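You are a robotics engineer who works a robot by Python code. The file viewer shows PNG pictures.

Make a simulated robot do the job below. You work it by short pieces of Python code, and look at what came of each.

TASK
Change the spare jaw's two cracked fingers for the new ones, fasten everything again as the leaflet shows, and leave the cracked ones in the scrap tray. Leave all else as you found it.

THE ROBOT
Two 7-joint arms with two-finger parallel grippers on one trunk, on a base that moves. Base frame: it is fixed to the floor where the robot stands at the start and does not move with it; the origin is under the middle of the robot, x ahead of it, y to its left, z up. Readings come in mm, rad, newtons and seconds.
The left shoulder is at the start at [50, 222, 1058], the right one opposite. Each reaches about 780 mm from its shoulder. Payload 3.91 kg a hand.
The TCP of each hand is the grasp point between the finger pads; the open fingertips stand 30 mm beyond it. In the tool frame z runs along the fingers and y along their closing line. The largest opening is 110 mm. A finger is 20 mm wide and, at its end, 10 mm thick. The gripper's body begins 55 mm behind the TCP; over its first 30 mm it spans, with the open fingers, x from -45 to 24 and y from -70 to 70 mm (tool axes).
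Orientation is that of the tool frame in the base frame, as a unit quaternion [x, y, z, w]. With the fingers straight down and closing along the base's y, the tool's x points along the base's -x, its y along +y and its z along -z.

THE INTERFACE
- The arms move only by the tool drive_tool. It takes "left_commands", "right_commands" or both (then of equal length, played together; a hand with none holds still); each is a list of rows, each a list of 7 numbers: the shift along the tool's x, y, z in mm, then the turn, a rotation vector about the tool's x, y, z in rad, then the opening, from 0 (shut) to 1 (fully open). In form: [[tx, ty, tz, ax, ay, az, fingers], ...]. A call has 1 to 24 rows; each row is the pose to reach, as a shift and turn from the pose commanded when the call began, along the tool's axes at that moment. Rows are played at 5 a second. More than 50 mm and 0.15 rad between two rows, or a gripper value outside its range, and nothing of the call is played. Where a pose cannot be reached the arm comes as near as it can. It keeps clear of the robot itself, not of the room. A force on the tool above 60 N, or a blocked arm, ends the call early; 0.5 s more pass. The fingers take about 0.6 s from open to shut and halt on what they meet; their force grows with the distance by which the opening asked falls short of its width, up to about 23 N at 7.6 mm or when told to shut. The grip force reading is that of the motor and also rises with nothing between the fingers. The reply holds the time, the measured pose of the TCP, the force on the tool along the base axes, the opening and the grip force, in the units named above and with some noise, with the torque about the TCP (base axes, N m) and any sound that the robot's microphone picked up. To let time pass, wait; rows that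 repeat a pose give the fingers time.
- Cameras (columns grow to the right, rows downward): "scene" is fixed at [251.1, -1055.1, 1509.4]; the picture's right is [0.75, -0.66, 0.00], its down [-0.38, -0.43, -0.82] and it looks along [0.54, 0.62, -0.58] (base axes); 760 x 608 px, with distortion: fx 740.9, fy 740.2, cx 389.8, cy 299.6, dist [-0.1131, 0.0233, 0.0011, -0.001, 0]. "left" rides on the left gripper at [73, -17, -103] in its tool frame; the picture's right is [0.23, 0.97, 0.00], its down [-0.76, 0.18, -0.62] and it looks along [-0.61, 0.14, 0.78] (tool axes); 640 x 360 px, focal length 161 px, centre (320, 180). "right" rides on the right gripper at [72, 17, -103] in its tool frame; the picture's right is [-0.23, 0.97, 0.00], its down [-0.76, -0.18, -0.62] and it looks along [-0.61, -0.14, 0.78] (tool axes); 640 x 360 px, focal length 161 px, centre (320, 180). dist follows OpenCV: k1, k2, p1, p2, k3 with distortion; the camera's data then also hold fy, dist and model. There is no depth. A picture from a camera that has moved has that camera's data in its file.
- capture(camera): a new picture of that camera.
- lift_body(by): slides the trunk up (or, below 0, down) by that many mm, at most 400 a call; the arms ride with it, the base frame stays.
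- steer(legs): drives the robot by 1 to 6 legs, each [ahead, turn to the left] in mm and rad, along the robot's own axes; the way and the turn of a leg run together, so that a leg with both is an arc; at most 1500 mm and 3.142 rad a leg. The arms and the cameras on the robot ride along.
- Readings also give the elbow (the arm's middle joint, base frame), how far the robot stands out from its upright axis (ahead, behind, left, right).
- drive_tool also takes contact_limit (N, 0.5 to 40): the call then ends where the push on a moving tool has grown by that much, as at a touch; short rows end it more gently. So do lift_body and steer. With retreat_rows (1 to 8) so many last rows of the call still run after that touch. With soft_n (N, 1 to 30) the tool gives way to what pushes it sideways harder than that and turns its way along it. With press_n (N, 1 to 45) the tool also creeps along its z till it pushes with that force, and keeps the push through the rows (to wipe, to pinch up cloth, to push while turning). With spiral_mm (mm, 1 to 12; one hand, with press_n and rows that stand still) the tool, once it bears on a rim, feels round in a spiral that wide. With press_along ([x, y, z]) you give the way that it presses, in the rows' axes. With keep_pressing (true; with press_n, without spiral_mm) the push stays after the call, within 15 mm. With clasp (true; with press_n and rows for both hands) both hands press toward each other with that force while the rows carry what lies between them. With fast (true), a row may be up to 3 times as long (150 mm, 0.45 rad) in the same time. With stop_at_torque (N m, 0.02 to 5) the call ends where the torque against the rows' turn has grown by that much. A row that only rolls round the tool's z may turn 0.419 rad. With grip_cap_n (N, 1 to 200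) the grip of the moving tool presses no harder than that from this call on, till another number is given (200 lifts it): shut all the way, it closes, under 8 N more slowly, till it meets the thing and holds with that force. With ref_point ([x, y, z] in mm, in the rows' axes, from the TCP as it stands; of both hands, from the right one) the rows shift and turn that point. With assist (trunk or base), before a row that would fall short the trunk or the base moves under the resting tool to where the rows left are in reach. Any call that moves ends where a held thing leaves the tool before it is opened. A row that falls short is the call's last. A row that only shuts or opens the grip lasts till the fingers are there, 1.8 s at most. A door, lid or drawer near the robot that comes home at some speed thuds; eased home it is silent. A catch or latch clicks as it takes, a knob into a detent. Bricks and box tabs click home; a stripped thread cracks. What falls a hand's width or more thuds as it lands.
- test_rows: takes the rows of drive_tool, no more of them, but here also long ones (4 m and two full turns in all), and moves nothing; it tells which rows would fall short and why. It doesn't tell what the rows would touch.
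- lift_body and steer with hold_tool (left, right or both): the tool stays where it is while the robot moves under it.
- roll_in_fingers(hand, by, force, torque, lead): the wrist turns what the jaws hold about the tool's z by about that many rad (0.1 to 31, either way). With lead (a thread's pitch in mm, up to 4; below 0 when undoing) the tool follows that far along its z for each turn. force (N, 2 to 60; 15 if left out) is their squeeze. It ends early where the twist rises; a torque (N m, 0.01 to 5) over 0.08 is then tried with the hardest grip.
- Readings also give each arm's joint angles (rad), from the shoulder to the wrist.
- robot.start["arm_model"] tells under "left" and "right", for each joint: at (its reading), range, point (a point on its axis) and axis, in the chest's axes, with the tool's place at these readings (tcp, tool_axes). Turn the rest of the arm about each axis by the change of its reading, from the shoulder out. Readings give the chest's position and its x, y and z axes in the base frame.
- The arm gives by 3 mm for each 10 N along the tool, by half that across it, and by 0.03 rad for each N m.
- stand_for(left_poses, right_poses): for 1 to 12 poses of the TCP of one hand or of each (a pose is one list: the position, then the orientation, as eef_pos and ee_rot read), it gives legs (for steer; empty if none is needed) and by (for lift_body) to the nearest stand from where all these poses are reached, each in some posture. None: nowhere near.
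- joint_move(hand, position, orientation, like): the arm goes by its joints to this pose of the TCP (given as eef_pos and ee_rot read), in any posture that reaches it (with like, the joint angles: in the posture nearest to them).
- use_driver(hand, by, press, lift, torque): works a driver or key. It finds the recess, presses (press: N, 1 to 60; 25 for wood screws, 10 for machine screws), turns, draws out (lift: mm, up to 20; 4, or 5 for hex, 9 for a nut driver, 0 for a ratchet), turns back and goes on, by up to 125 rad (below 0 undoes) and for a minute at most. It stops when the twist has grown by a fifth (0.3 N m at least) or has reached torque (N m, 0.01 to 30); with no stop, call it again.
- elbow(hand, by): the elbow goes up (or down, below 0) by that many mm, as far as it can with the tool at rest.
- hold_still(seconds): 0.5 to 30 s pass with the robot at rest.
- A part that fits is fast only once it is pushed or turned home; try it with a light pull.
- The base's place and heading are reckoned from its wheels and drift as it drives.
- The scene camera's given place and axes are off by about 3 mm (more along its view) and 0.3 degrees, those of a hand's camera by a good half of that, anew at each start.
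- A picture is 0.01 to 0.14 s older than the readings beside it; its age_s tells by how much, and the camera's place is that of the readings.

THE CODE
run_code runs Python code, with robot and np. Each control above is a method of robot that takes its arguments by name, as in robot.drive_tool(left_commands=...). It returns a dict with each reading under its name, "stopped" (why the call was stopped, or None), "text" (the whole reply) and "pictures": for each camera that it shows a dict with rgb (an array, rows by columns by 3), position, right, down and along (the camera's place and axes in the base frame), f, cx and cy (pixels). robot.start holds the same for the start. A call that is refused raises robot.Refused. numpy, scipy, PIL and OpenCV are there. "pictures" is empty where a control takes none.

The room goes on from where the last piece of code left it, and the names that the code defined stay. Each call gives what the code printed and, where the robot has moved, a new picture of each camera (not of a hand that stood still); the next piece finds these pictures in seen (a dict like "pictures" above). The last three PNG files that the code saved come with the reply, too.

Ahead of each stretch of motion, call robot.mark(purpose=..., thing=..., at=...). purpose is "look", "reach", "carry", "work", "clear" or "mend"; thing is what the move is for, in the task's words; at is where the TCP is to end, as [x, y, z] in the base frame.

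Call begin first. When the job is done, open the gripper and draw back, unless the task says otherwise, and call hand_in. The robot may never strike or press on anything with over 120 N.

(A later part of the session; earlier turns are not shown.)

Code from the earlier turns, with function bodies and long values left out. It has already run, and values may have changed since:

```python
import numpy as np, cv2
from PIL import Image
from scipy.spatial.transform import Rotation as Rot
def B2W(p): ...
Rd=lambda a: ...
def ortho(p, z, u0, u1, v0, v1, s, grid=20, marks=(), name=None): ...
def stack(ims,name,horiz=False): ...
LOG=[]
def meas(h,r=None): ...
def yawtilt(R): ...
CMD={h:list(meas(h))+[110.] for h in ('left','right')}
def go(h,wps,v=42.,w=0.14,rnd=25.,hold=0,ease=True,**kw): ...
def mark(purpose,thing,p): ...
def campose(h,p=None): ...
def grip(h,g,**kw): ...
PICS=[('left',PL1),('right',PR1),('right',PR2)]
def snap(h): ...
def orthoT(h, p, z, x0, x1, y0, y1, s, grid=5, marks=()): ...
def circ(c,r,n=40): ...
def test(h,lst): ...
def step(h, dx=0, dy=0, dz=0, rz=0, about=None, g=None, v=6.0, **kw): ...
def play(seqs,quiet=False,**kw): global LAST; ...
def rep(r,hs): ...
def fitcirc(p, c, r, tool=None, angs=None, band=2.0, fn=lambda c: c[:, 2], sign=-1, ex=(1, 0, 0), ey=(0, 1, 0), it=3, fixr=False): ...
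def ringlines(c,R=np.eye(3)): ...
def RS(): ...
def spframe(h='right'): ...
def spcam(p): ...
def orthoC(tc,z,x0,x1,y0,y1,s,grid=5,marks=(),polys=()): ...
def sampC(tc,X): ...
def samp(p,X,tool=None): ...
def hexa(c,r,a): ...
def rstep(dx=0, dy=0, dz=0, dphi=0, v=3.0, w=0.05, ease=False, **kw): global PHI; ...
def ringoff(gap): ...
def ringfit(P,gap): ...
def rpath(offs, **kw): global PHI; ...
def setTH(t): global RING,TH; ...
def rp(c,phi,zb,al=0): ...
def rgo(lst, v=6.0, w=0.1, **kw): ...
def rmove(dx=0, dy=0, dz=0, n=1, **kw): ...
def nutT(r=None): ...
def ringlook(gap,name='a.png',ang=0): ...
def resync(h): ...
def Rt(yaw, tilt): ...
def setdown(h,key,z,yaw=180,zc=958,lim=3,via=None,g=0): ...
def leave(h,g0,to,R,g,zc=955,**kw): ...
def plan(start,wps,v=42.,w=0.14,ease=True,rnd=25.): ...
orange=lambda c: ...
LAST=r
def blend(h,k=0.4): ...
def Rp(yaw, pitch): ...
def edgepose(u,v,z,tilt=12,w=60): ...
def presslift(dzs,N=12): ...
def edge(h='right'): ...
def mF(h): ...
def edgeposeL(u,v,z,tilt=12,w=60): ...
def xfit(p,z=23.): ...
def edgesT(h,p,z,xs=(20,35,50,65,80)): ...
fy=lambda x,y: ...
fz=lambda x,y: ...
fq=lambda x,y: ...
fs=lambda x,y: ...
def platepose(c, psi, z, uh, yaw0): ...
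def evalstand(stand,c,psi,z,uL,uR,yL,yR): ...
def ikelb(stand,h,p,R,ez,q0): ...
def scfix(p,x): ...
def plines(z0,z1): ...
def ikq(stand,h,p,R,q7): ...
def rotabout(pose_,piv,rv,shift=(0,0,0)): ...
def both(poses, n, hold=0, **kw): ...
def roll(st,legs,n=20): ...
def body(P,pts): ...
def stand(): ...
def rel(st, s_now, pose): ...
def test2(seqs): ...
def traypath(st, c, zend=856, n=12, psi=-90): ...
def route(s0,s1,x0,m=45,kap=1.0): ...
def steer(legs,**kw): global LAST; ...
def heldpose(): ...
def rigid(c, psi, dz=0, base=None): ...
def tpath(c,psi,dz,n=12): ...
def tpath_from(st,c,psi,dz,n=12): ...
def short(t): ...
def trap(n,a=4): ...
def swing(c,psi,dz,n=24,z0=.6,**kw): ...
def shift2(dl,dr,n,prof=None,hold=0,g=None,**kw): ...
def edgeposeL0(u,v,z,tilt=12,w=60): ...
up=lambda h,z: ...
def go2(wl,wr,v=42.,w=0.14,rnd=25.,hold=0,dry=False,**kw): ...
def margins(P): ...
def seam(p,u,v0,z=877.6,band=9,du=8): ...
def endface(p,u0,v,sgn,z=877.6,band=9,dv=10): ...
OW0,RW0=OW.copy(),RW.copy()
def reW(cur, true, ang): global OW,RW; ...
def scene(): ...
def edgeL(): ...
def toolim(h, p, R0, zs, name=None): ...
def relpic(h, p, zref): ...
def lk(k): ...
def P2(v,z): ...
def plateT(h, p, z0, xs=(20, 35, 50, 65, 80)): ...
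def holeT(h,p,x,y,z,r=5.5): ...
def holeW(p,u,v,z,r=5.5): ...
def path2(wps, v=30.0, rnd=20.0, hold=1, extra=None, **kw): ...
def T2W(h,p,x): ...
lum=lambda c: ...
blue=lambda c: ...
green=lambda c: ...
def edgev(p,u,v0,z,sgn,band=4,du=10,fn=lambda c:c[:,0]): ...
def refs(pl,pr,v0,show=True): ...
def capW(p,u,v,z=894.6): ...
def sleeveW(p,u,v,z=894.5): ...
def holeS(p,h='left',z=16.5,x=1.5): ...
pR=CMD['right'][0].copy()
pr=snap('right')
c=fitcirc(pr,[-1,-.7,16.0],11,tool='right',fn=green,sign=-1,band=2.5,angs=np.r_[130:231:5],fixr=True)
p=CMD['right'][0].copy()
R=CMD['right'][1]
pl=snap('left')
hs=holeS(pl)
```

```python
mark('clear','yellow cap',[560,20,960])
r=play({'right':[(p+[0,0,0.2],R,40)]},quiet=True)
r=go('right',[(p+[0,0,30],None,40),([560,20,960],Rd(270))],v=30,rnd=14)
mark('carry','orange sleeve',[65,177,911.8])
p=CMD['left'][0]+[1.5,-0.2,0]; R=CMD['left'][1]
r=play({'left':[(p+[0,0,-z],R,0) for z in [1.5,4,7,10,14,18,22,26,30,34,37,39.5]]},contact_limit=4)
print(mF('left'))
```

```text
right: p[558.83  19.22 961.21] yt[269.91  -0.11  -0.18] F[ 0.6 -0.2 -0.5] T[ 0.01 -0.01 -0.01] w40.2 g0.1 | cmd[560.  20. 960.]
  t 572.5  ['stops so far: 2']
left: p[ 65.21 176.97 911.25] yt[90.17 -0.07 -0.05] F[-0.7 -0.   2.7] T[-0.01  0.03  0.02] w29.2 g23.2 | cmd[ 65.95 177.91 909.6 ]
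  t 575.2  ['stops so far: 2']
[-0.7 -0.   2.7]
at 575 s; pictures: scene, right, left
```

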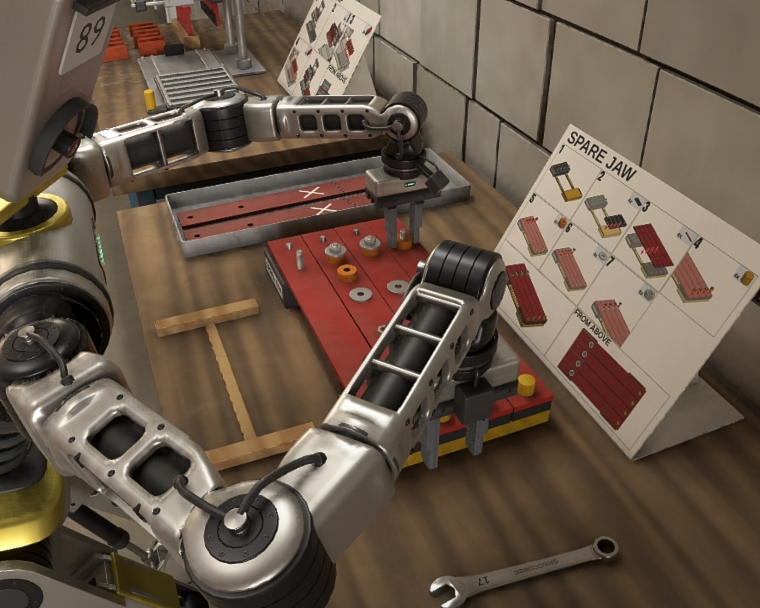

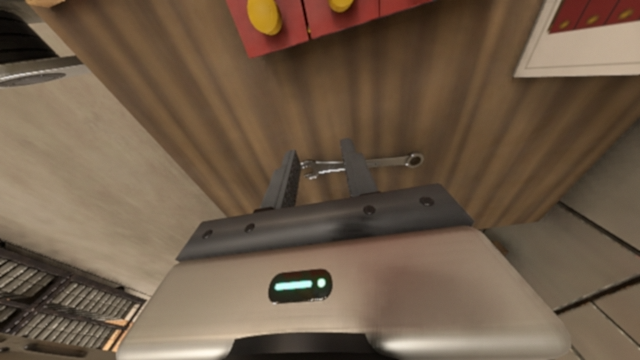

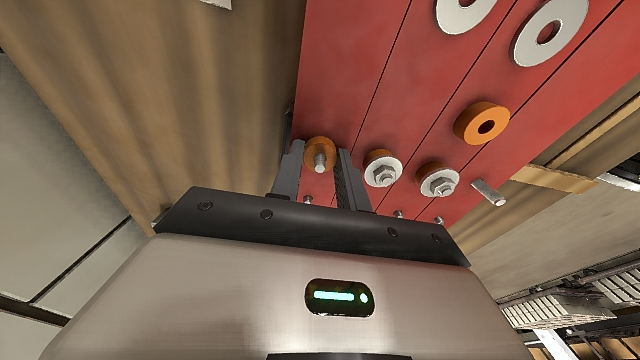

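```python
print([(r['time'],[l for l in r['text'].split('\n') if l.startswith('heard')]) for r in LOG if 'heard' in r['text']])
mark('clear','orange sleeve',[65,177,945])
p=CMD['left'][0]+[0,0,1.5]
r=play({'left':[(p,CMD['left'][1],46)]},quiet=True)
mark('reach','orange sleeve',[122.3,60.2,911.3])
r=go('left',[(p+[0,0,35],None,46),([122.3,60.2,946],Rd(90)),([122.3,60.2,911.3],)],v=28,rnd=14,hold=1)
pl=snap('left'); hs=holeS(pl,z=17.5,x=0.5); print(hs)
if abs(hs[0][0])<4 and abs(hs[0][1])<3 and hs[2]<.3:
    r=grip('left',0)
    pl=snap('left'); hs=holeS(pl,z=17.5,x=hs[0][0]); print(hs)
    mark('carry','orange sleeve',[66,0,911.5])
    pL=CMD['left'][0].copy(); tgt=np.array([66.6-(hs[0][0]-0.85),0.6,948.5])
    r=go('left',[(pL+[0,0,32],),(pL+[-12,-12,40],),(tgt,)],v=20,rnd=10,hold=1)
    pl=snap('left'); hs=holeS(pl,z=17.5,x=hs[0][0]); print(hs,T2W('left',pl,hs[0]),campose('left')[0],meas('left')[0])
    for z in (896.5,898.2): print(z,fitcirc(pl,[66,118,z],17,fn=blue,sign=-1,band=3),fitcirc(pl,[66,59,z],17,fn=blue,sign=-1,band=3))
    ortho(pl,878.5,50,85,-17,18,20,5,name='g.png')
```

```text
[(18.7, ['heard: pop']), (27.4, ['heard: pop']), (558.2, ['heard: snap']), (568.3, ['heard: snap'])]
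left: p[122.25  60.48 911.86] yt[90.14  0.01 -0.12] F[-1.  -0.6 -0.4] T[ 0.01 -0.01 -0.01] w46.0 g0.2 | cmd[122.3  60.2 911.3]
  t 578.8  ['stops so far: 2']
(array([ 0.86,  1.77, 17.5 ]), 5.46, 0.08)
left: p[122.21  60.57 911.62] yt[90.12  0.01 -0.13] F[-0.1 -0.1  0.3] T[-0.03 -0.04  0.  ] w29.0 g22.9 | cmd[122.3  60.2 911.3]
  t 579.7  ['stops so far: 2']
(array([ 0.48,  0.19, 17.5 ]), 5.49, 0.07)
left: p[ 66.05   0.34 949.25] yt[89.98 -0.03  0.08] F[-0.1 -0.3  0.3] T[-0.01 -0.01 -0.02] w29.0 g22.9 | cmd[ 66.97   0.6  948.5 ]
  t 581.5  ['stops so far: 2']
(array([ 0.48,  0.19, 17.5 ]), 5.51, 0.07) [ 66.05   0.06 931.41] [ 65.58   0.22 948.91] [ 66.52   0.46 949.6 ]
896.5 (array([ 65.54, 118.25, 896.5 ]), 17.13, 0.09) (array([ 65.8 ,  59.13, 896.5 ]), 16.94, 0.1)
898.2 (array([ 66.34, 117.16, 898.2 ]), 16.95, 0.09) (array([ 66.56,  58.66, 898.2 ]), 16.75, 0.1)
at 581 s; pictures: scene, left, g.png
```

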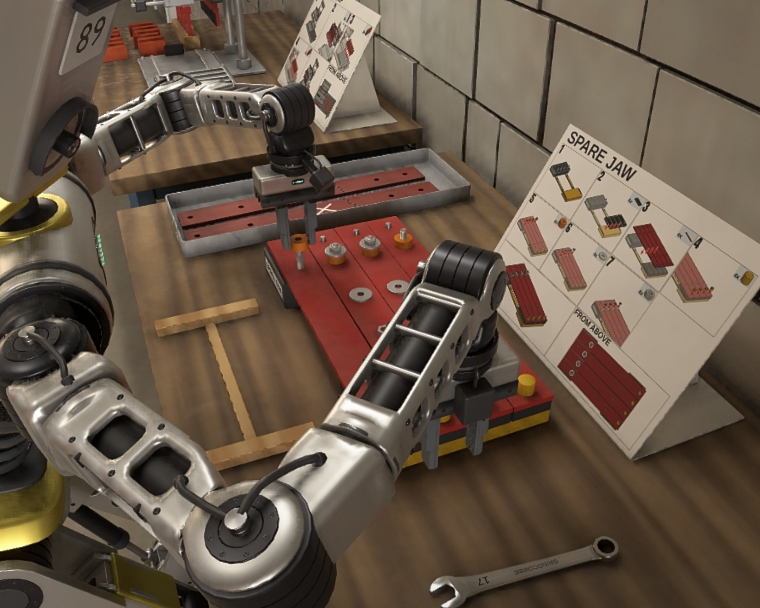

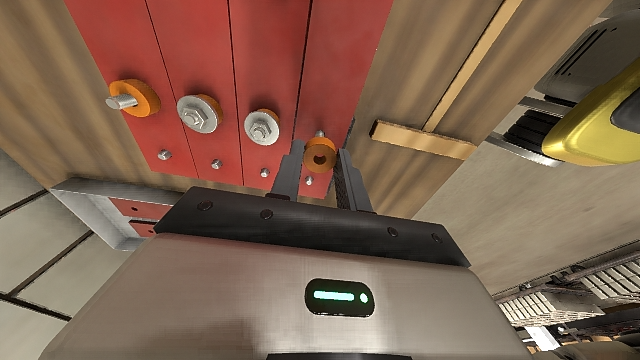

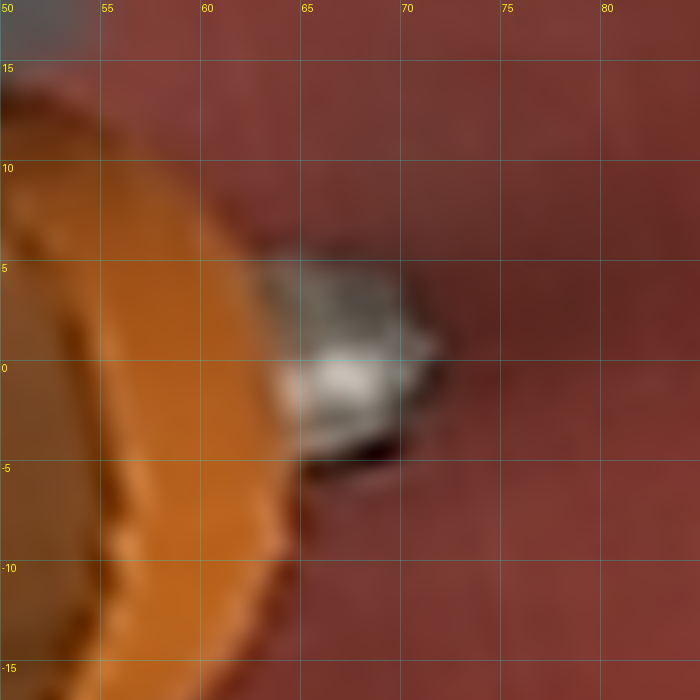

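```python
p=CMD['left'][0]+[0.2,0,0]; R=CMD['left'][1]
r=play({'left':[(p+[0,0,-z],R,0) for z in [2,5,9,13,17,21,25,29,33,36.5,39.3]]},contact_limit=4)
print(mF('left'))
def washW(p,u,v,z=881.5,tool=None): return fitcirc(p,[u,v,z],17,tool=tool,fn=blue,sign=-1,band=3)
pp=PICS[-4][1]
for q in [x for h,x in PICS[-14:] if h=='left']:
    c=B2W(q['position'])
    if c[0]>170: print(c.round(1),washW(q,178.5,60.5),washW(q,181,120.8))
```

```text
left: p[ 67.03   0.47 911.98] yt[90.17 -0.1  -0.1 ] F[-0.6  0.9  0.8] T[0.01 0.   0.  ] w29.0 g23.3 | cmd[ 67.17   0.6  909.2 ]
  t 584.0  ['stops so far: 2']
[-0.6  0.9  0.8]
[ 195.6  136.8 1048.8] (array([177.97,  61.33, 881.5 ]), 16.97, 0.12) (array([180.62, 121.08, 881.5 ]), 16.93, 0.01)
[ 193.9  136.3 1016. ] (array([177.  ,  59.39, 881.5 ]), 17.13, 0.1) (array([179.66, 119.75, 881.5 ]), 17.06, 0.06)
[ 194.3   78.1 1016. ] (array([177.55,  60.65, 881.5 ]), 17.03, 0.01) (array([180.23, 120.88, 881.5 ]), 17.2, 0.02)
[ 194.3   78.2 1015.7] (array([177.46,  60.57, 881.5 ]), 17.02, 0.11) (array([180.16, 120.82, 881.5 ]), 17.2, 0.01)
at 584 s; pictures: scene, left
```

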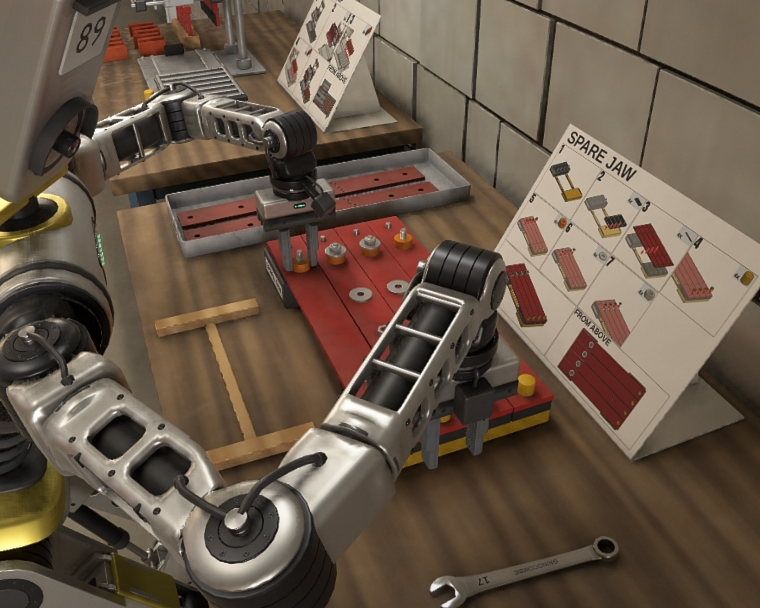

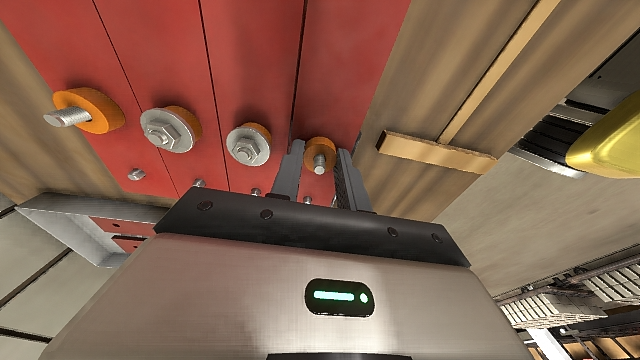

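```python
def getwasher(c,g0=46):
    p=CMD['left'][0].copy(); blend('left',0.7); p=CMD['left'][0].copy()
    play({'left':[(p,CMD['left'][1],g0)]},quiet=True)
    mark('reach','washer',[c[0],c[1],908.2])
    go('left',[([p[0],p[1],947],None,g0),([c[0],c[1],944],Rd(90),48),([c[0],c[1],913],)],v=32,rnd=14,quiet=True)
    p=CMD['left'][0].copy()
    r=play({'left':[(p+[0,0,-z],Rd(90),48) for z in (2,4,5.5,7)]},contact_limit=2.5)
    pl=snap('left'); w=washW(pl,0,0,26.3,'left'); print('open',w)
    if abs(w[0][0])<4 and abs(w[0][1])<4 and w[2]<.3:
        play({'left':[(CMD['left'][0]+[0,0,0.4],Rd(90),0)]})
        pl=snap('left'); w=fitcirc(pl,[w[0][0],0,26.3],5.5,tool='left',fn=blue,sign=1,band=2); print('shut',w); return w[0]
mark('clear','orange sleeve',[67,0,947])
w=getwasher((177.3,60.8))
orthoT('left',PICS[-1][1],26.3,-30,30,-40,40,10,5)[0].save('g.png')
```

```text
left: p[177.1  60.2 907.9] yt[90.19 -0.06 -0.05] F[0.4 0.1 1. ] T[ 0.   -0.01  0.04] w48.1 g0.0 | cmd[177.3   60.8  907.91]
  t 587.9 STOP: stopped in row 4 (left hand): the force on the tool changed by as much as was asked; the commanded pose now lies on the row's line, as far along as th ['stops so far: 2']
open (array([-0.53,  0.52, 26.3 ]), 17.06, 0.1)
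left: p[178.16  61.27 908.22] yt[90.16 -0.04  0.05] F[0.7 0.  0.8] T[-0.01 -0.    0.01] w32.9 g22.9 | cmd[177.3   60.8  908.31]
  t 588.8  ['stops so far: 2']
shut (array([-0.68,  0.48, 26.3 ]), 5.67, 0.06)
at 589 s; pictures: scene, left, g.png
```

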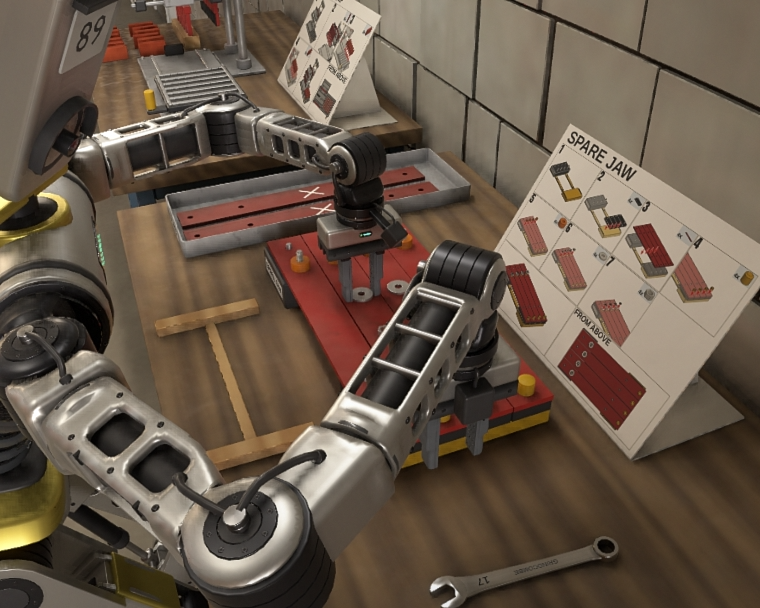

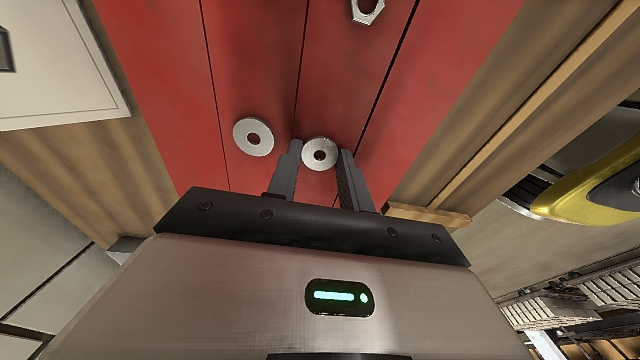

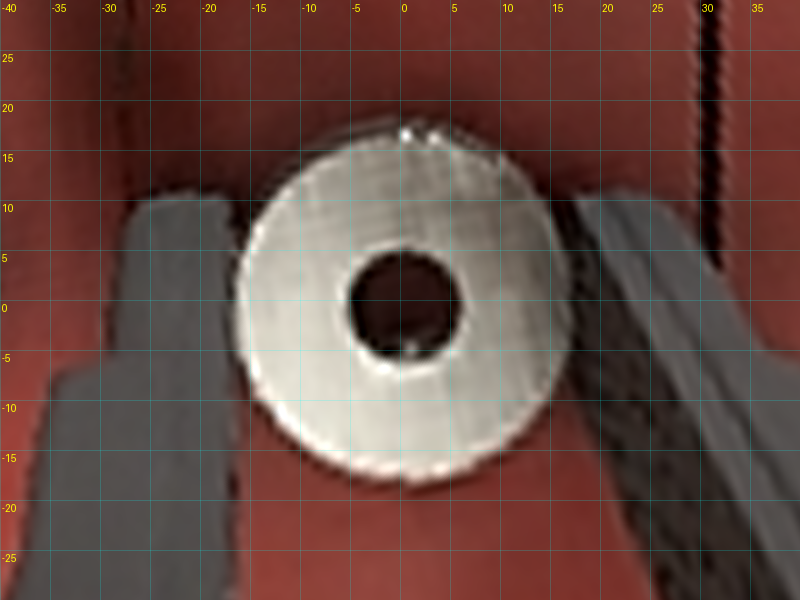

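```python
def hoverW(tgt,v0,w,z=26.3,r=5.6):
    pL=CMD['left'][0].copy(); e=np.array([tgt[0]-pL[0],tgt[1]-pL[1],0.]); e/=np.linalg.norm(e)
    go('left',[(pL+[0,0,14],),(np.r_[pL[:2],950]+e*45,),([tgt[0],tgt[1],950],),(tgt,)],v=26,rnd=10,hold=1)
    pl=snap('left'); c=fitcirc(pl,[w[0],w[1],z],r,tool='left',fn=blue,sign=1,band=2); hw=T2W('left',pl,c[0]); print(c,hw,campose('left')[0],meas('left')[0])
    a=fitcirc(pl,[66,118,897.3],17,fn=blue,sign=-1,band=3); b=fitcirc(pl,[66,59,897.3],17,fn=blue,sign=-1,band=3); print(a,b)
    near=a[0] if v0>100 else b[0]; st=near[:2]+[0,59 if v0>100 else -59]; print('stud',st,'delta',st-hw[:2])
    ortho(pl,908.5,45,90,v0-22,v0+22,16,5,marks=[(hw[0],hw[1],5.5)],name='g.png'); return st-hw[:2]
mark('carry','washer',[68,0.7,924])
dw=hoverW(np.array([68.2,0.7,943.6]),0,w)
```

```text
left: p[ 68.77  -0.36 943.47] yt[90.07  0.05 -0.01] F[-0.5  0.  -0.1] T[-0.03 -0.02  0.02] w32.9 g23.0 | cmd[ 68.2   0.7 943.6]
  t 590.6  ['stops so far: 2']
(array([-0.67,  0.45, 26.3 ]), 5.71, 0.08) [ 67.94  -0.16 917.24] [ 68.59   0.29 943.54] [ 68.95  -1.02 943.4 ]
(array([ 66.18, 118.06, 897.3 ]), 17.08, 0.07) (array([ 66.43,  58.99, 897.3 ]), 16.92, 0.1)
stud [66.43 -0.01] delta [-1.51  0.15]
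at 591 s; pictures: scene, left, g.png
```

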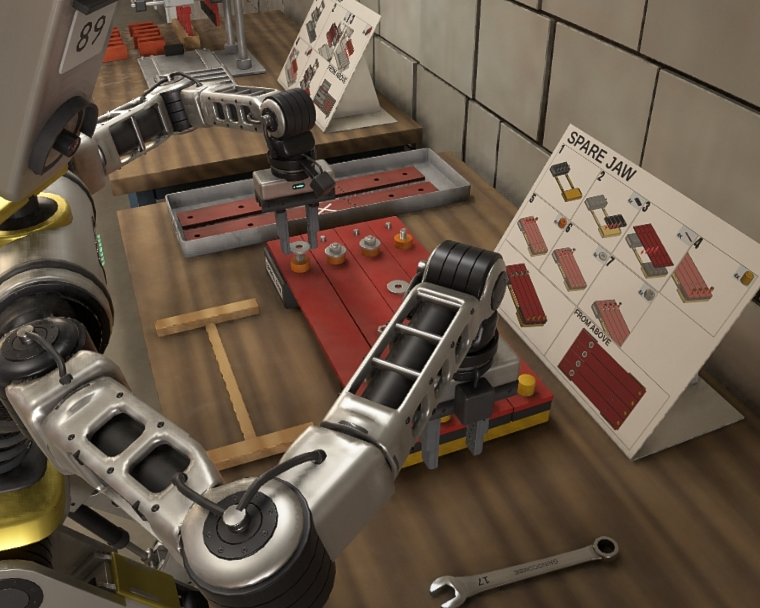

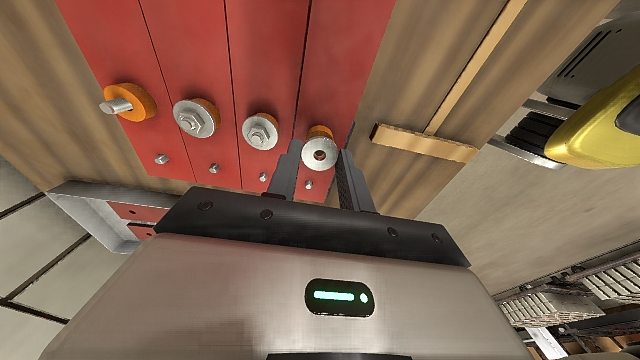

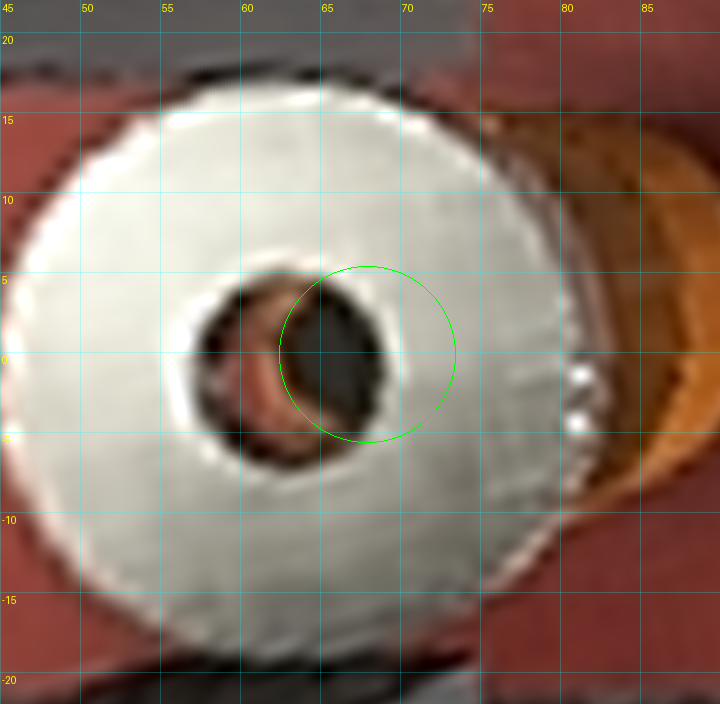

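```python
def lower(dxy,zs,lim=3.5,h='left'):
    p=CMD[h][0]+[dxy[0],dxy[1],0]; r=play({h:[(p+[0,0,-z],CMD[h][1],0) for z in zs]},contact_limit=lim); print(mF(h)); return r
r=lower((-1.2,0.1),[1,3,5.5,9,13,16.5,19,21.5])
```

```text
left: p[ 68.26   0.23 922.31] yt[90.14  0.05  0.07] F[-0.9  0.7  0.7] T[-0.02  0.02 -0.04] w32.9 g22.4 | cmd[ 67.    0.8 922.1]
  t 592.5  ['stops so far: 2']
[-0.9  0.7  0.7]
at 593 s; pictures: scene, left
```

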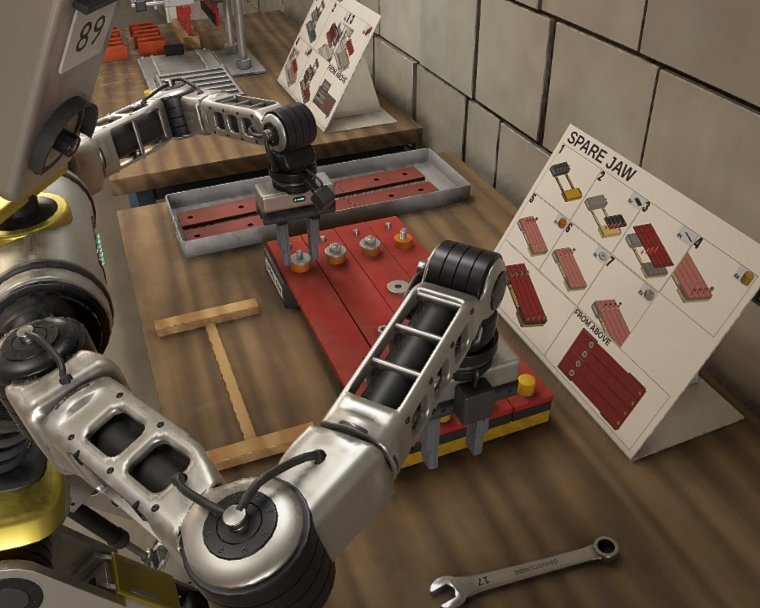

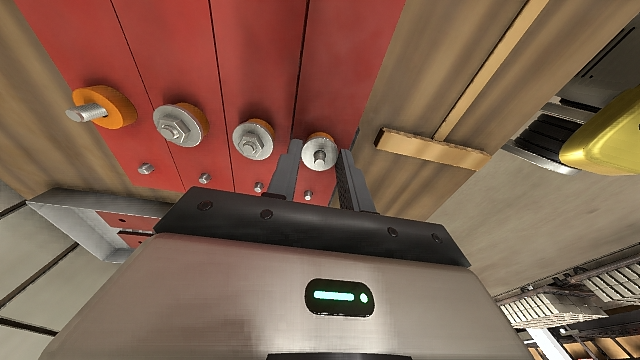

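```python
mark('clear','washer',[67,0,947])
w=getwasher((180.3,120.9))
if w is not None:
    mark('carry','washer',[66.5,177.5,923])
    dw=hoverW(np.array([66.3-(w[0]+0.67),177.8,943.3]),177,w)
```

```text
left: p[179.6  121.57 908.28] yt[90.14  0.03  0.03] F[ 0.5 -0.2 -0.6] T[-0.02  0.02  0.01] w48.1 g0.6 | cmd[180.3  120.9  908.29]
  t 596.6 STOP: stopped in row 4 (left hand): the force on the tool changed by as much as was asked; the commanded pose now lies on the row's line, as far along as th ['stops so far: 2']
open (array([ 0.89,  2.53, 26.3 ]), 17.01, 0.1)
left: p[179.61 121.55 908.32] yt[90.15  0.04  0.01] F[-0.2 -0.2  0.5] T[-0.02  0.    0.  ] w33.1 g22.6 | cmd[180.3  120.9  908.69]
  t 597.1  ['stops so far: 2']
shut (array([ 0.91,  0.41, 26.3 ]), 5.64, 0.08)
left: p[ 62.56 179.05 942.66] yt[90.09  0.04  0.09] F[-0.   0.9  0.1] T[-0.02 -0.04 -0.01] w33.1 g23.1 | cmd[ 64.72 177.8  943.3 ]
  t 599.1  ['stops so far: 2']
(array([ 0.95,  0.4 , 26.3 ]), 5.71, 0.08) [ 63.5  178.05 915.52] [ 62.53 178.41 941.82] [ 62.58 179.69 943.5 ]
(array([ 67.24, 118.15, 897.3 ]), 16.64, 0.1) (array([ 67.49,  59.98, 897.3 ]), 16.75, 0.12)
stud [ 67.24 177.15] delta [ 3.74 -0.91]
at 599 s; pictures: scene, left, g.png
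```

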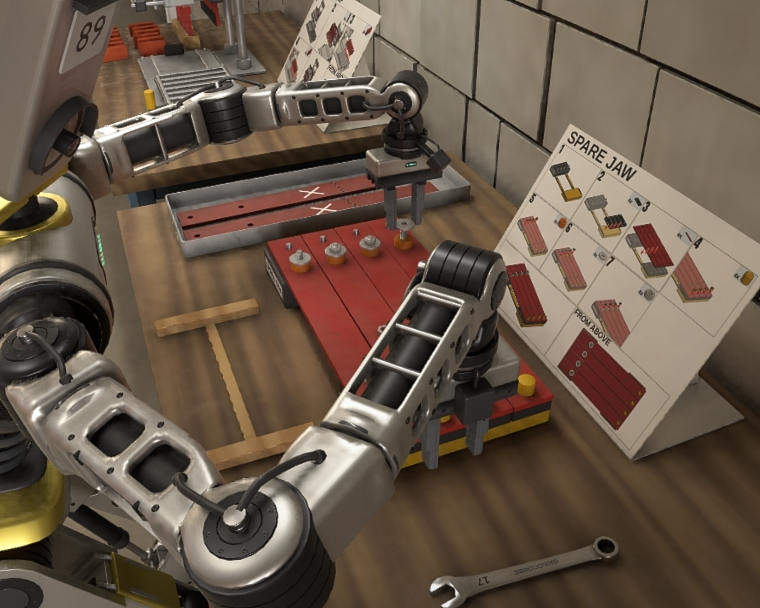

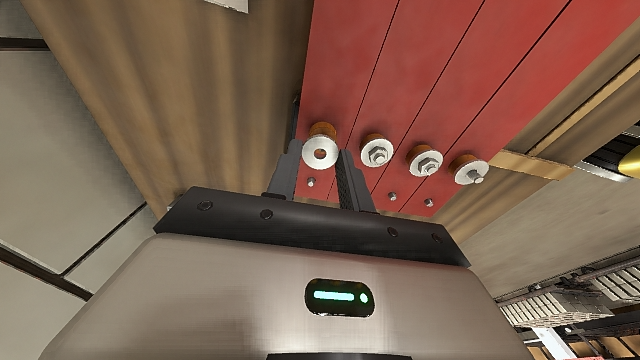

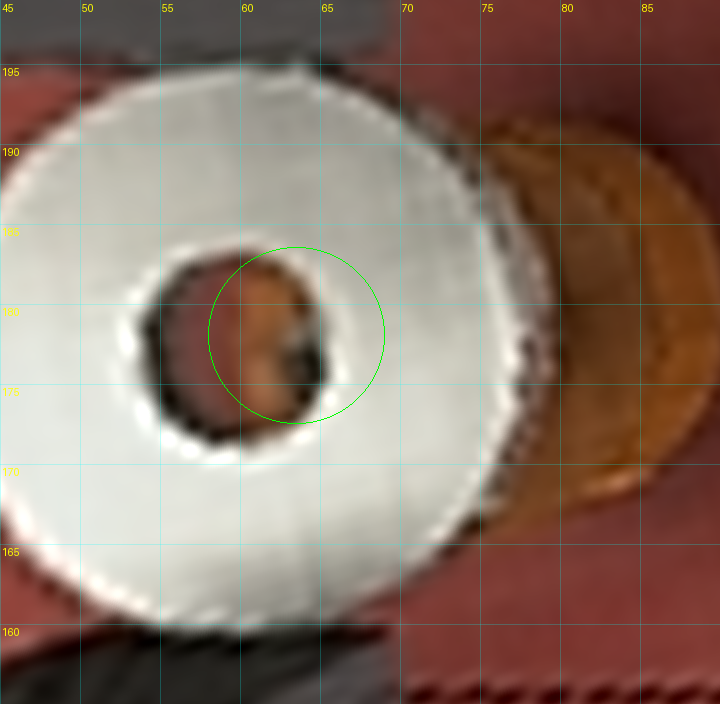

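```python
r=lower((2.6,-1.7),[0,1.5,3.5,6,9.5,13,16.5,19,21])
pl=snap('left')
for q in [x for h,x in PICS[-8:] if h=='left']:
    c=B2W(q['position']); print(c.round(1))
qs=[x for h,x in PICS[-8:] if h=='left' and B2W(x['position'])[0]>240]
stack([ortho(q,886.5,255,295,40,135,7,10)[0] for q in (qs[0],qs[-1])],'g.png',True)
```

```text
left: p[ 65.6  176.87 922.03] yt[90.21 -0.08  0.12] F[0.3 0.4 0.5] T[-0.02  0.02 -0.01] w33.1 g22.4 | cmd[ 67.32 176.1  922.3 ]
  t 601.3  ['stops so far: 2']
[0.3 0.4 0.5]
[ 137.9   16.5 1052.9]
[ 249.9   77.4 1012.8]
[ 249.9   78.2 1012.5]
[ 140.8   16.9 1047.6]
[ 252.1  138.6 1011.6]
[ 252.1  138.6 1011.6]
[ 134.7  194.9 1045.9]
[ 138.3  193.8 1025.6]
at 601 s; pictures: scene, left, g.png
```

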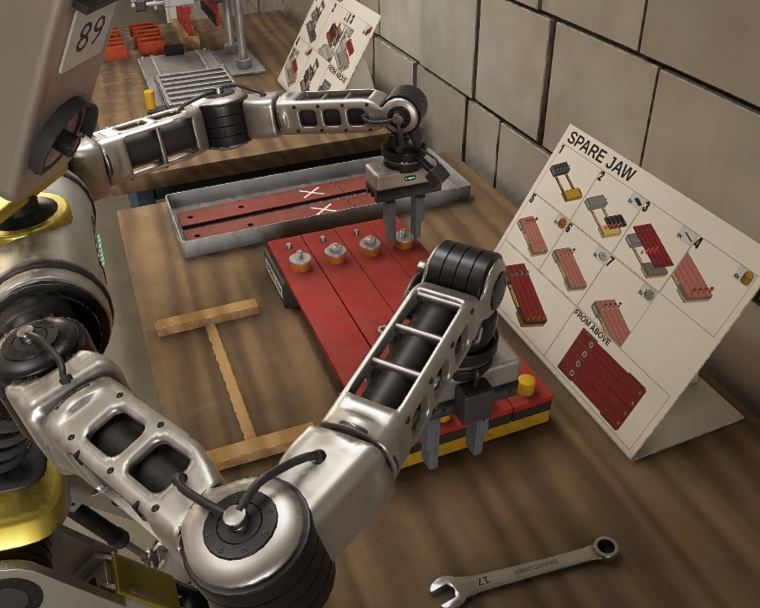

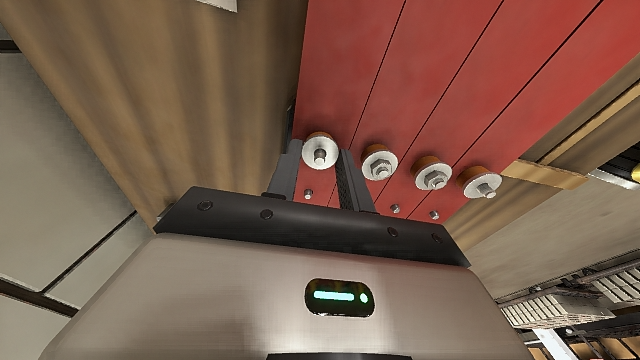

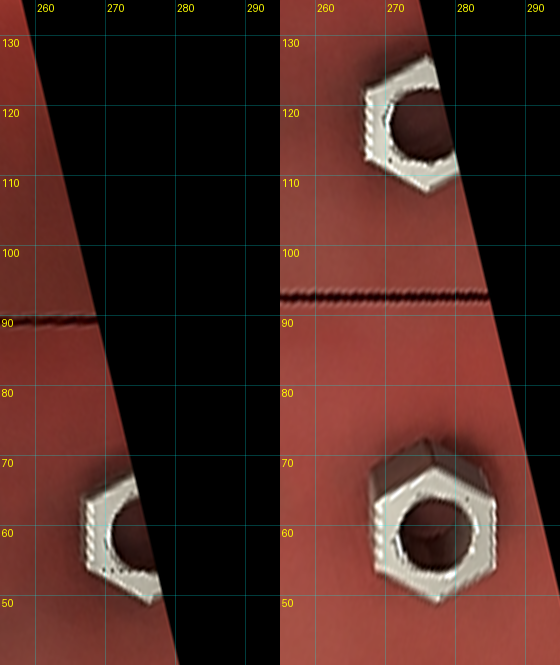

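```python
std=('time','left_','right_','trunk travel','robot x','stands out','chest ','left joints allow','right joints allow')
for r in LOG:
    if 60<r['time']<300:
        p=RW0.T@(np.array(r['left_eef_pos'])-OW0)
        ex=[l[:260] for l in r['text'].split('\n') if not l.startswith(std)]
        if (p[0]>50 and p[0]<80 and p[2]<960) or (p[0]>260 and p[2]<915):
            print(r['time'],p.round(1),np.round(yawtilt(RW0.T@Rot.from_quat(r['left_ee_rot']).as_matrix()),0),np.round(r['left_force'],0),r['left_width'],round(r['left_joint angles'][6],2),ex)
print([l for l in LAST['text'].split('\n') if 'joints allow' in l or 'joint angles' in l])
```

```text
77.9 [ 64.2   1.1 952.6] [155.   0.  -0.] [-0.  0. -0.] 32.0 0.75 []
79.4 [ 65.3   1.4 927.3] [156.   0.   0.] [-0. -0.  1.] 26.8 0.77 []
80.0 [ 65.1   2.1 927.8] [156.   0.   0.] [-2. -2.  0.] 16.3 0.77 []
187.4 [275.2  57.4 914.5] [180.   0.   0.] [ 0. -1.  0.] 16.0 1.27 []
188.8 [275.8  58.9 909.3] [180.   0.  -0.] [-0. -1.  0.] 16.0 1.26 ["stopped in row 4 (left hand): the force on the tool changed by as much as was asked; the commanded pose now lies on the row's line, as far along as the tool got"]
189.5 [275.9  58.8 909.1] [180.  -0.   0.] [ 0. -0.  0.] 30.2 1.26 []
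192.3 [ 65.    1.8 943.1] [180.   0.   0.] [-1. -0.  0.] 51.2 1.22 []
193.4 [ 65.9   1.3 921.7] [180.   0.   0.] [ 1. -0.  1.] 45.3 1.22 []
194.2 [ 66.    1.3 921.7] [180.   0.   0.] [-0.  2.  0.] 32.8 1.22 []
195.4 [ 66.7   1.1 941.3] [180.   0.   0.] [-0.  0. -0.] 32.8 1.22 []
200.9 [ 65.2  -3.2 944.1] [180.   0.   0.] [ 1.  0. -0.] 45.6 1.23 []
201.9 [ 65.9   2.6 911.3] [180.  -0.  -0.] [-0.  0. -0.] 41.9 1.22 []
202.5 [ 66.    2.5 911.3] [180.  -0.  -0.] [ 0. -0. -0.] 28.9 1.22 []
204.4 [ 67.3   1.5 947. ] [180.  -0.  -0.] [ 1.  1. -0.] 28.9 1.22 []
209.8 [ 65.4 178.1 950.4] [195.   0.   0.] [-0. -0. -0.] 30.0 0.9 []
211.0 [ 68.  178.7 926.5] [193.  -0.   0.] [ 0. -0. -0.] 27.0 0.89 []
211.6 [ 67.4 177.7 927.5] [193.  -0.  -0.] [1. 4. 0.] 16.2 0.88 []
['left_joint angles: [1.585, 0.41, -1.443, 1.066, -1.625, 1.693, -0.922]', 'right_joint angles: [1.71, 1.192, -1.473, 1.859, -1.452, 1.772, -0.88]', "left joints allow a turn about the tool's z of: [2.094, -3.84]"]
at 601 s; pictures: none, as the robot has not moved
```

```python
def nutfit(p,z,x=0,y=0):
    # hole centre of a nut in the tool frame
    return fitcirc(p,[x,y,z],5.2,tool='left',fn=lum,sign=1,band=2)
def getnut(c,yaw,g0=46):
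    blend('left',0.7); p=CMD['left'][0].copy()
    play({'left':[(p,CMD['left'][1],g0)]},quiet=True)
    mark('reach','nut',[c[0],c[1],909])
    go('left',[([p[0],p[1],947],None,g0),([c[0],c[1],940],Rd(yaw),30),([c[0],c[1],909.3],)],v=32,rnd=14,hold=1)
    pl=snap('left'); orthoT('left',pl,22.3,-20,20,-25,25,16,5)[0].save('g.png'); w=nutfit(pl,22.3); print(w); return w
mark('clear','washer',[66,177,947])
w=getnut((275.7,117.0),180)
```

```text
left: p[276.93 119.06 911.1 ] yt[180.09  -0.04  -0.33] F[-0.7 -0.5 -0.6] T[-0.03 -0.01 -0.01] w29.9 g0.0 | cmd[275.7 117.  909.3]
  t 605.1  ['stops so far: 2']
(array([-1.88, -2.44, 22.3 ]), 5.29, 0.09)
at 605 s; pictures: scene, left, g.png
```

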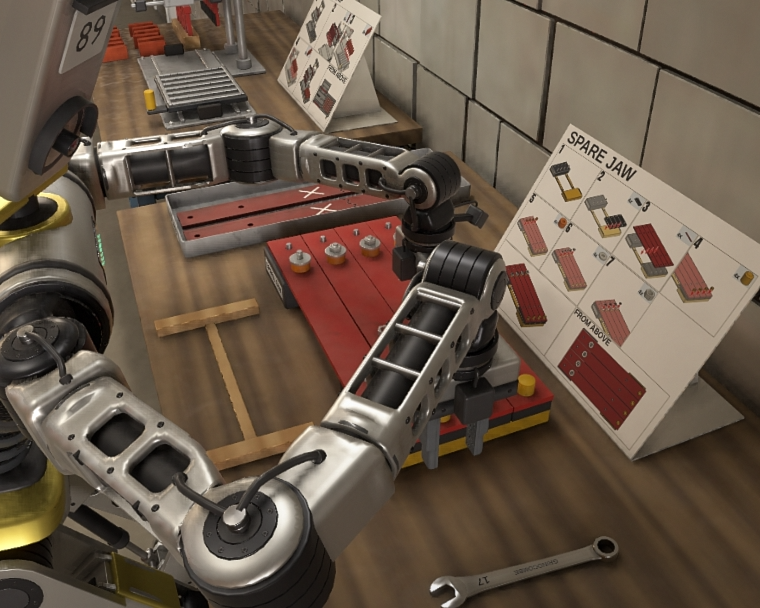

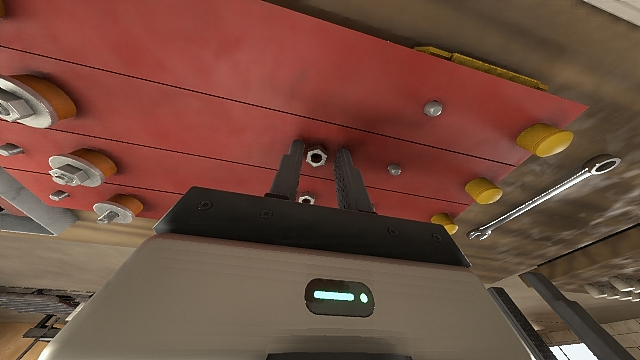

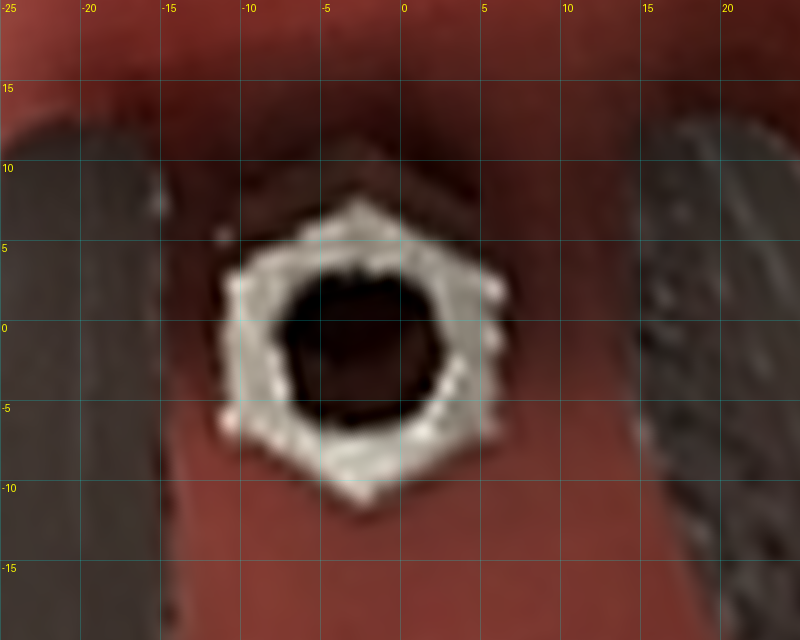

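```python
def takenut(w,z0=22.3):
    zt=campose('left')[0][2]*.5+meas('left')[0][2]*.5; c=nutfit(PICS[-1][1],zt-886.9,w[0][0],w[0][1])[0]
    R=CMD['left'][1]; p=CMD['left'][0]+R@np.array([c[0],c[1]-.3,0])+[0,0,909.2-zt]
    play({'left':[(p,R,30),(p,R,30)]},quiet=True); grip('left',0)
    pl=snap('left'); zt=campose('left')[0][2]*.5+meas('left')[0][2]*.5-886.9; w=nutfit(pl,zt); print(zt,w); return w[0]
def hoverN(tgt,v0,w,yaw=180):
    blend('left',0.5); pL=CMD['left'][0].copy(); e=np.array([tgt[0]-pL[0],tgt[1]-pL[1],0.]); e/=np.linalg.norm(e)
    go('left',[(pL+[0,0,14],),(np.r_[pL[:2],950]+e*60,),([tgt[0],tgt[1],950],),(tgt,)],v=30,rnd=10,hold=1)
    pl=snap('left'); c=nutfit(pl,w[2],w[0],w[1]); hw=T2W('left',pl,c[0]); print(c,hw,campose('left')[0],meas('left')[0])
    ortho(pl,896.5,30,100,v0-75,v0+75,6,5,marks=[(hw[0],hw[1],17),(hw[0],hw[1]-59,17),(hw[0],hw[1]+59,17)],name='g.png'); return pl,hw
wn=takenut(w)
mark('carry','nut',[66.5,177,935])
pl,hw=hoverN(np.array([66.5,176.6,942.]),177,wn)
print(fitcirc(pl,[66,177,896.5],17,fn=blue,sign=-1,band=3,angs=np.r_[35:146:5]))
```

```text
left: p[273.97 114.86 907.47] yt[180.3   -0.01  -0.28] F[-0.3 -0.3 -0.3] T[-0.02  0.02  0.02] w16.2 g23.3 | cmd[273.16 114.01 907.4 ]
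  t 606.2  ['stops so far: 2']
20.573875799131088 (array([ 1.45,  0.14, 20.57]), 5.37, 0.09)
left: p[ 65.52 175.71 942.65] yt[180.14  -0.1   -0.18] F[ 0.6 -0.2 -0.3] T[ 0.01  0.   -0.02] w16.2 g22.7 | cmd[ 66.5 176.6 942. ]
  t 608.7  ['stops so far: 2']
(array([ 1.49, -0.01, 20.57]), 5.54, 0.23) [ 64.8  176.77 922.72] [ 64.85 175.34 943.3 ] [ 66.18 176.08 942.  ]
(array([ 67.19, 174.76, 896.5 ]), 18.05, 0.13)
at 609 s; pictures: scene, left, g.png
```

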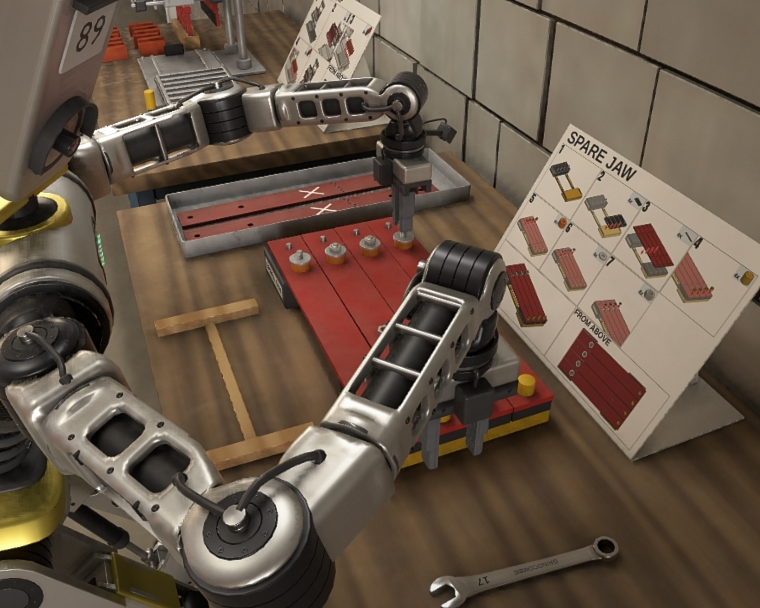

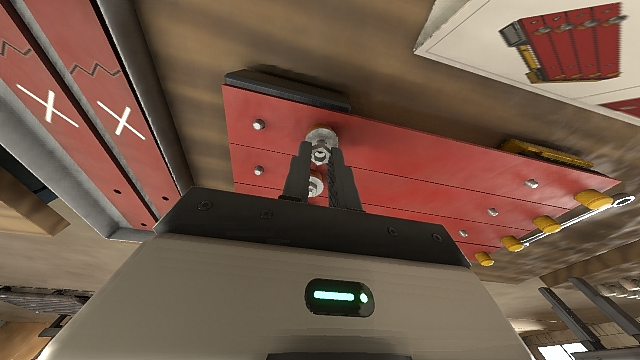

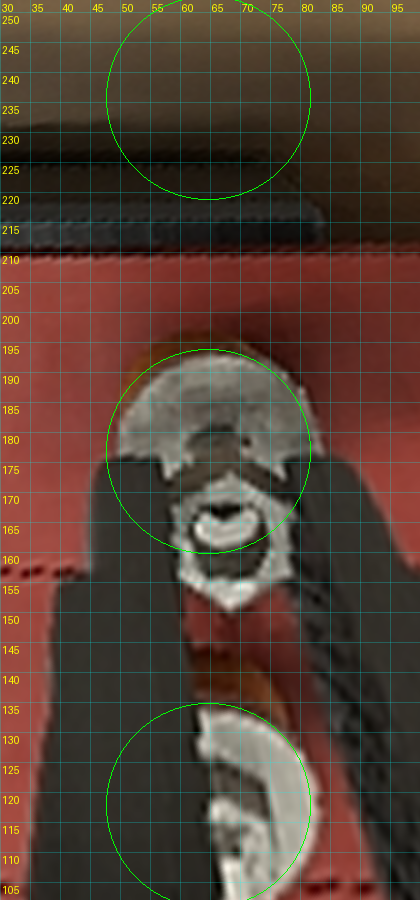

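```python
r=lower((1.7,-0.4),[0.5,2,4,6,8,10,12,14],lim=4)
pl=snap('left'); Image.fromarray(pl['rgb'][115:185,280:360]).resize((960,840),Image.LANCZOS).save('g.png')
print([l for l in LAST['text'].split('\n') if 'joints allow' in l])
```

```text
left: p[ 65.57 175.27 931.94] yt[180.15  -0.    -0.3 ] F[-0.4  0.5  0.1] T[-0.08  0.05  0.  ] w16.2 g23.3 | cmd[ 68.2  176.2  931.93]
  t 611.0 STOP: stopped in row 8 (left hand): the force on the tool changed by as much as was asked; the commanded pose now lies on the row's line, as far along as th ['stops so far: 2']
[-0.4  0.5  0.1]
["left joints allow a turn about the tool's z of: [3.665, -2.269]"]
at 611 s; pictures: scene, left, g.png
```

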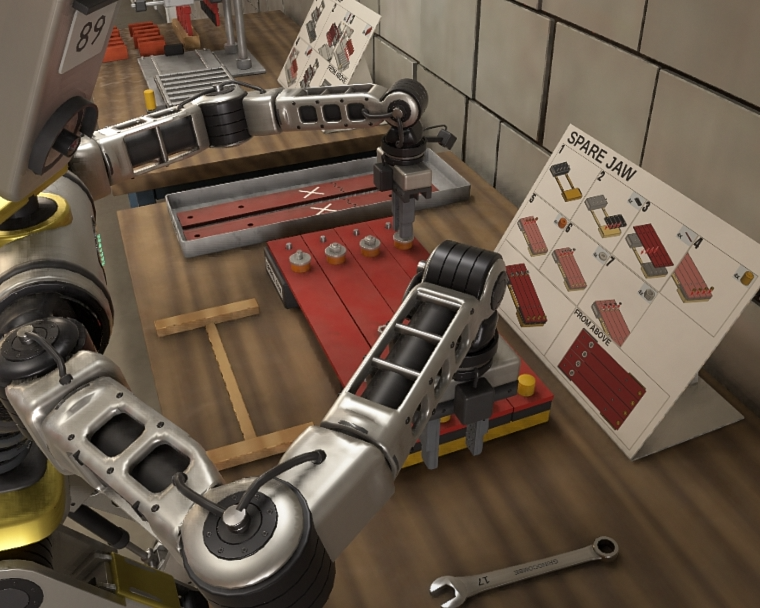

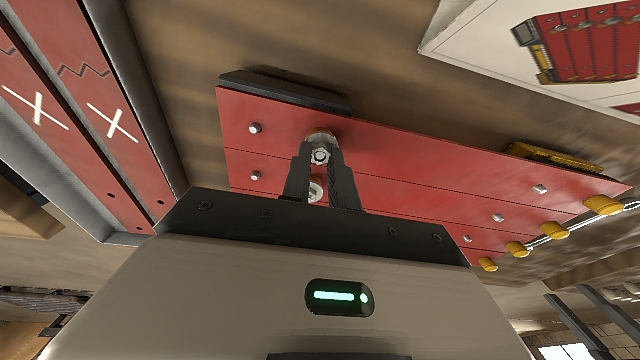

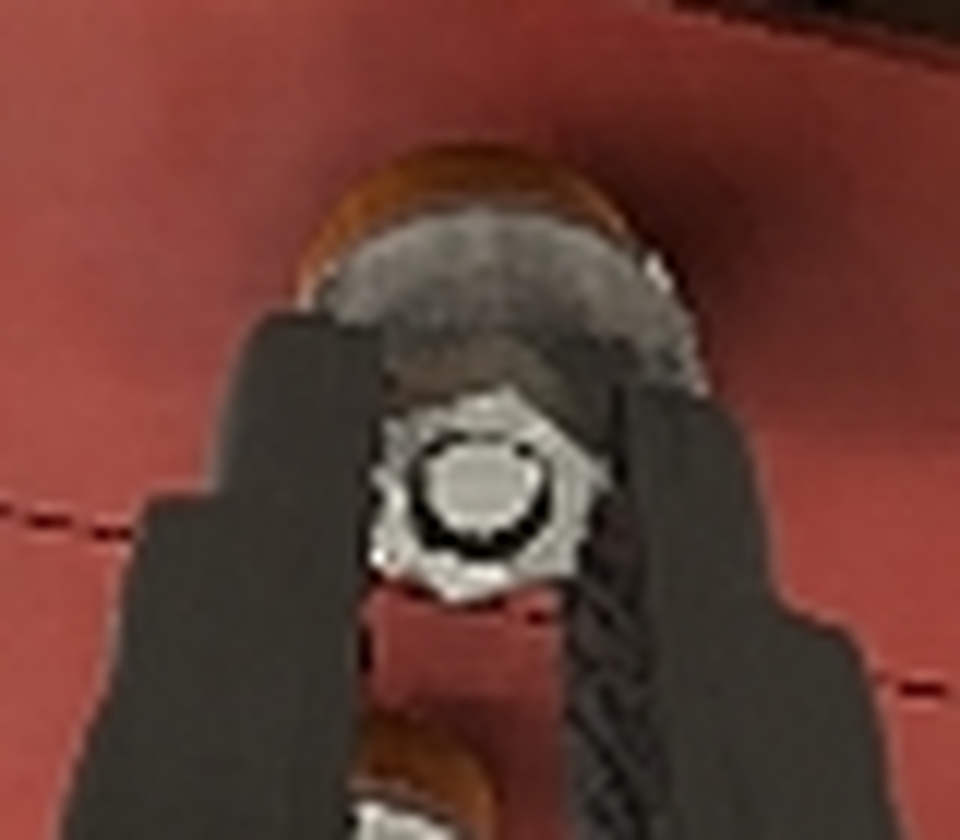

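```python
mark('work','nut',[66,176,926])
def rep1(r):
    global LAST
    LAST=r; LOG.append(r); resync('left'); rep(r,['left'])
n=9; A=np.pi
r=robot.drive_tool(left_commands=[[0,0,0,0,0,0,0]]*2+[[0,0,0,0,0,A*(i+1)/n,0] for i in range(n)],press_n=4,stop_at_torque=0.2); CMD['left'][2]=0; rep1(r)
```

```text
left: p[ 66.56 178.47 930.41] yt[0.51 0.27 0.63] F[-0.3  6.8  2.7] T[0.19 0.14 0.03] w16.2 g23.2 | cmd[ 66.56 178.47 930.41]
  t 613.6  ['stops so far: 2']
at 614 s; pictures: scene, left
```

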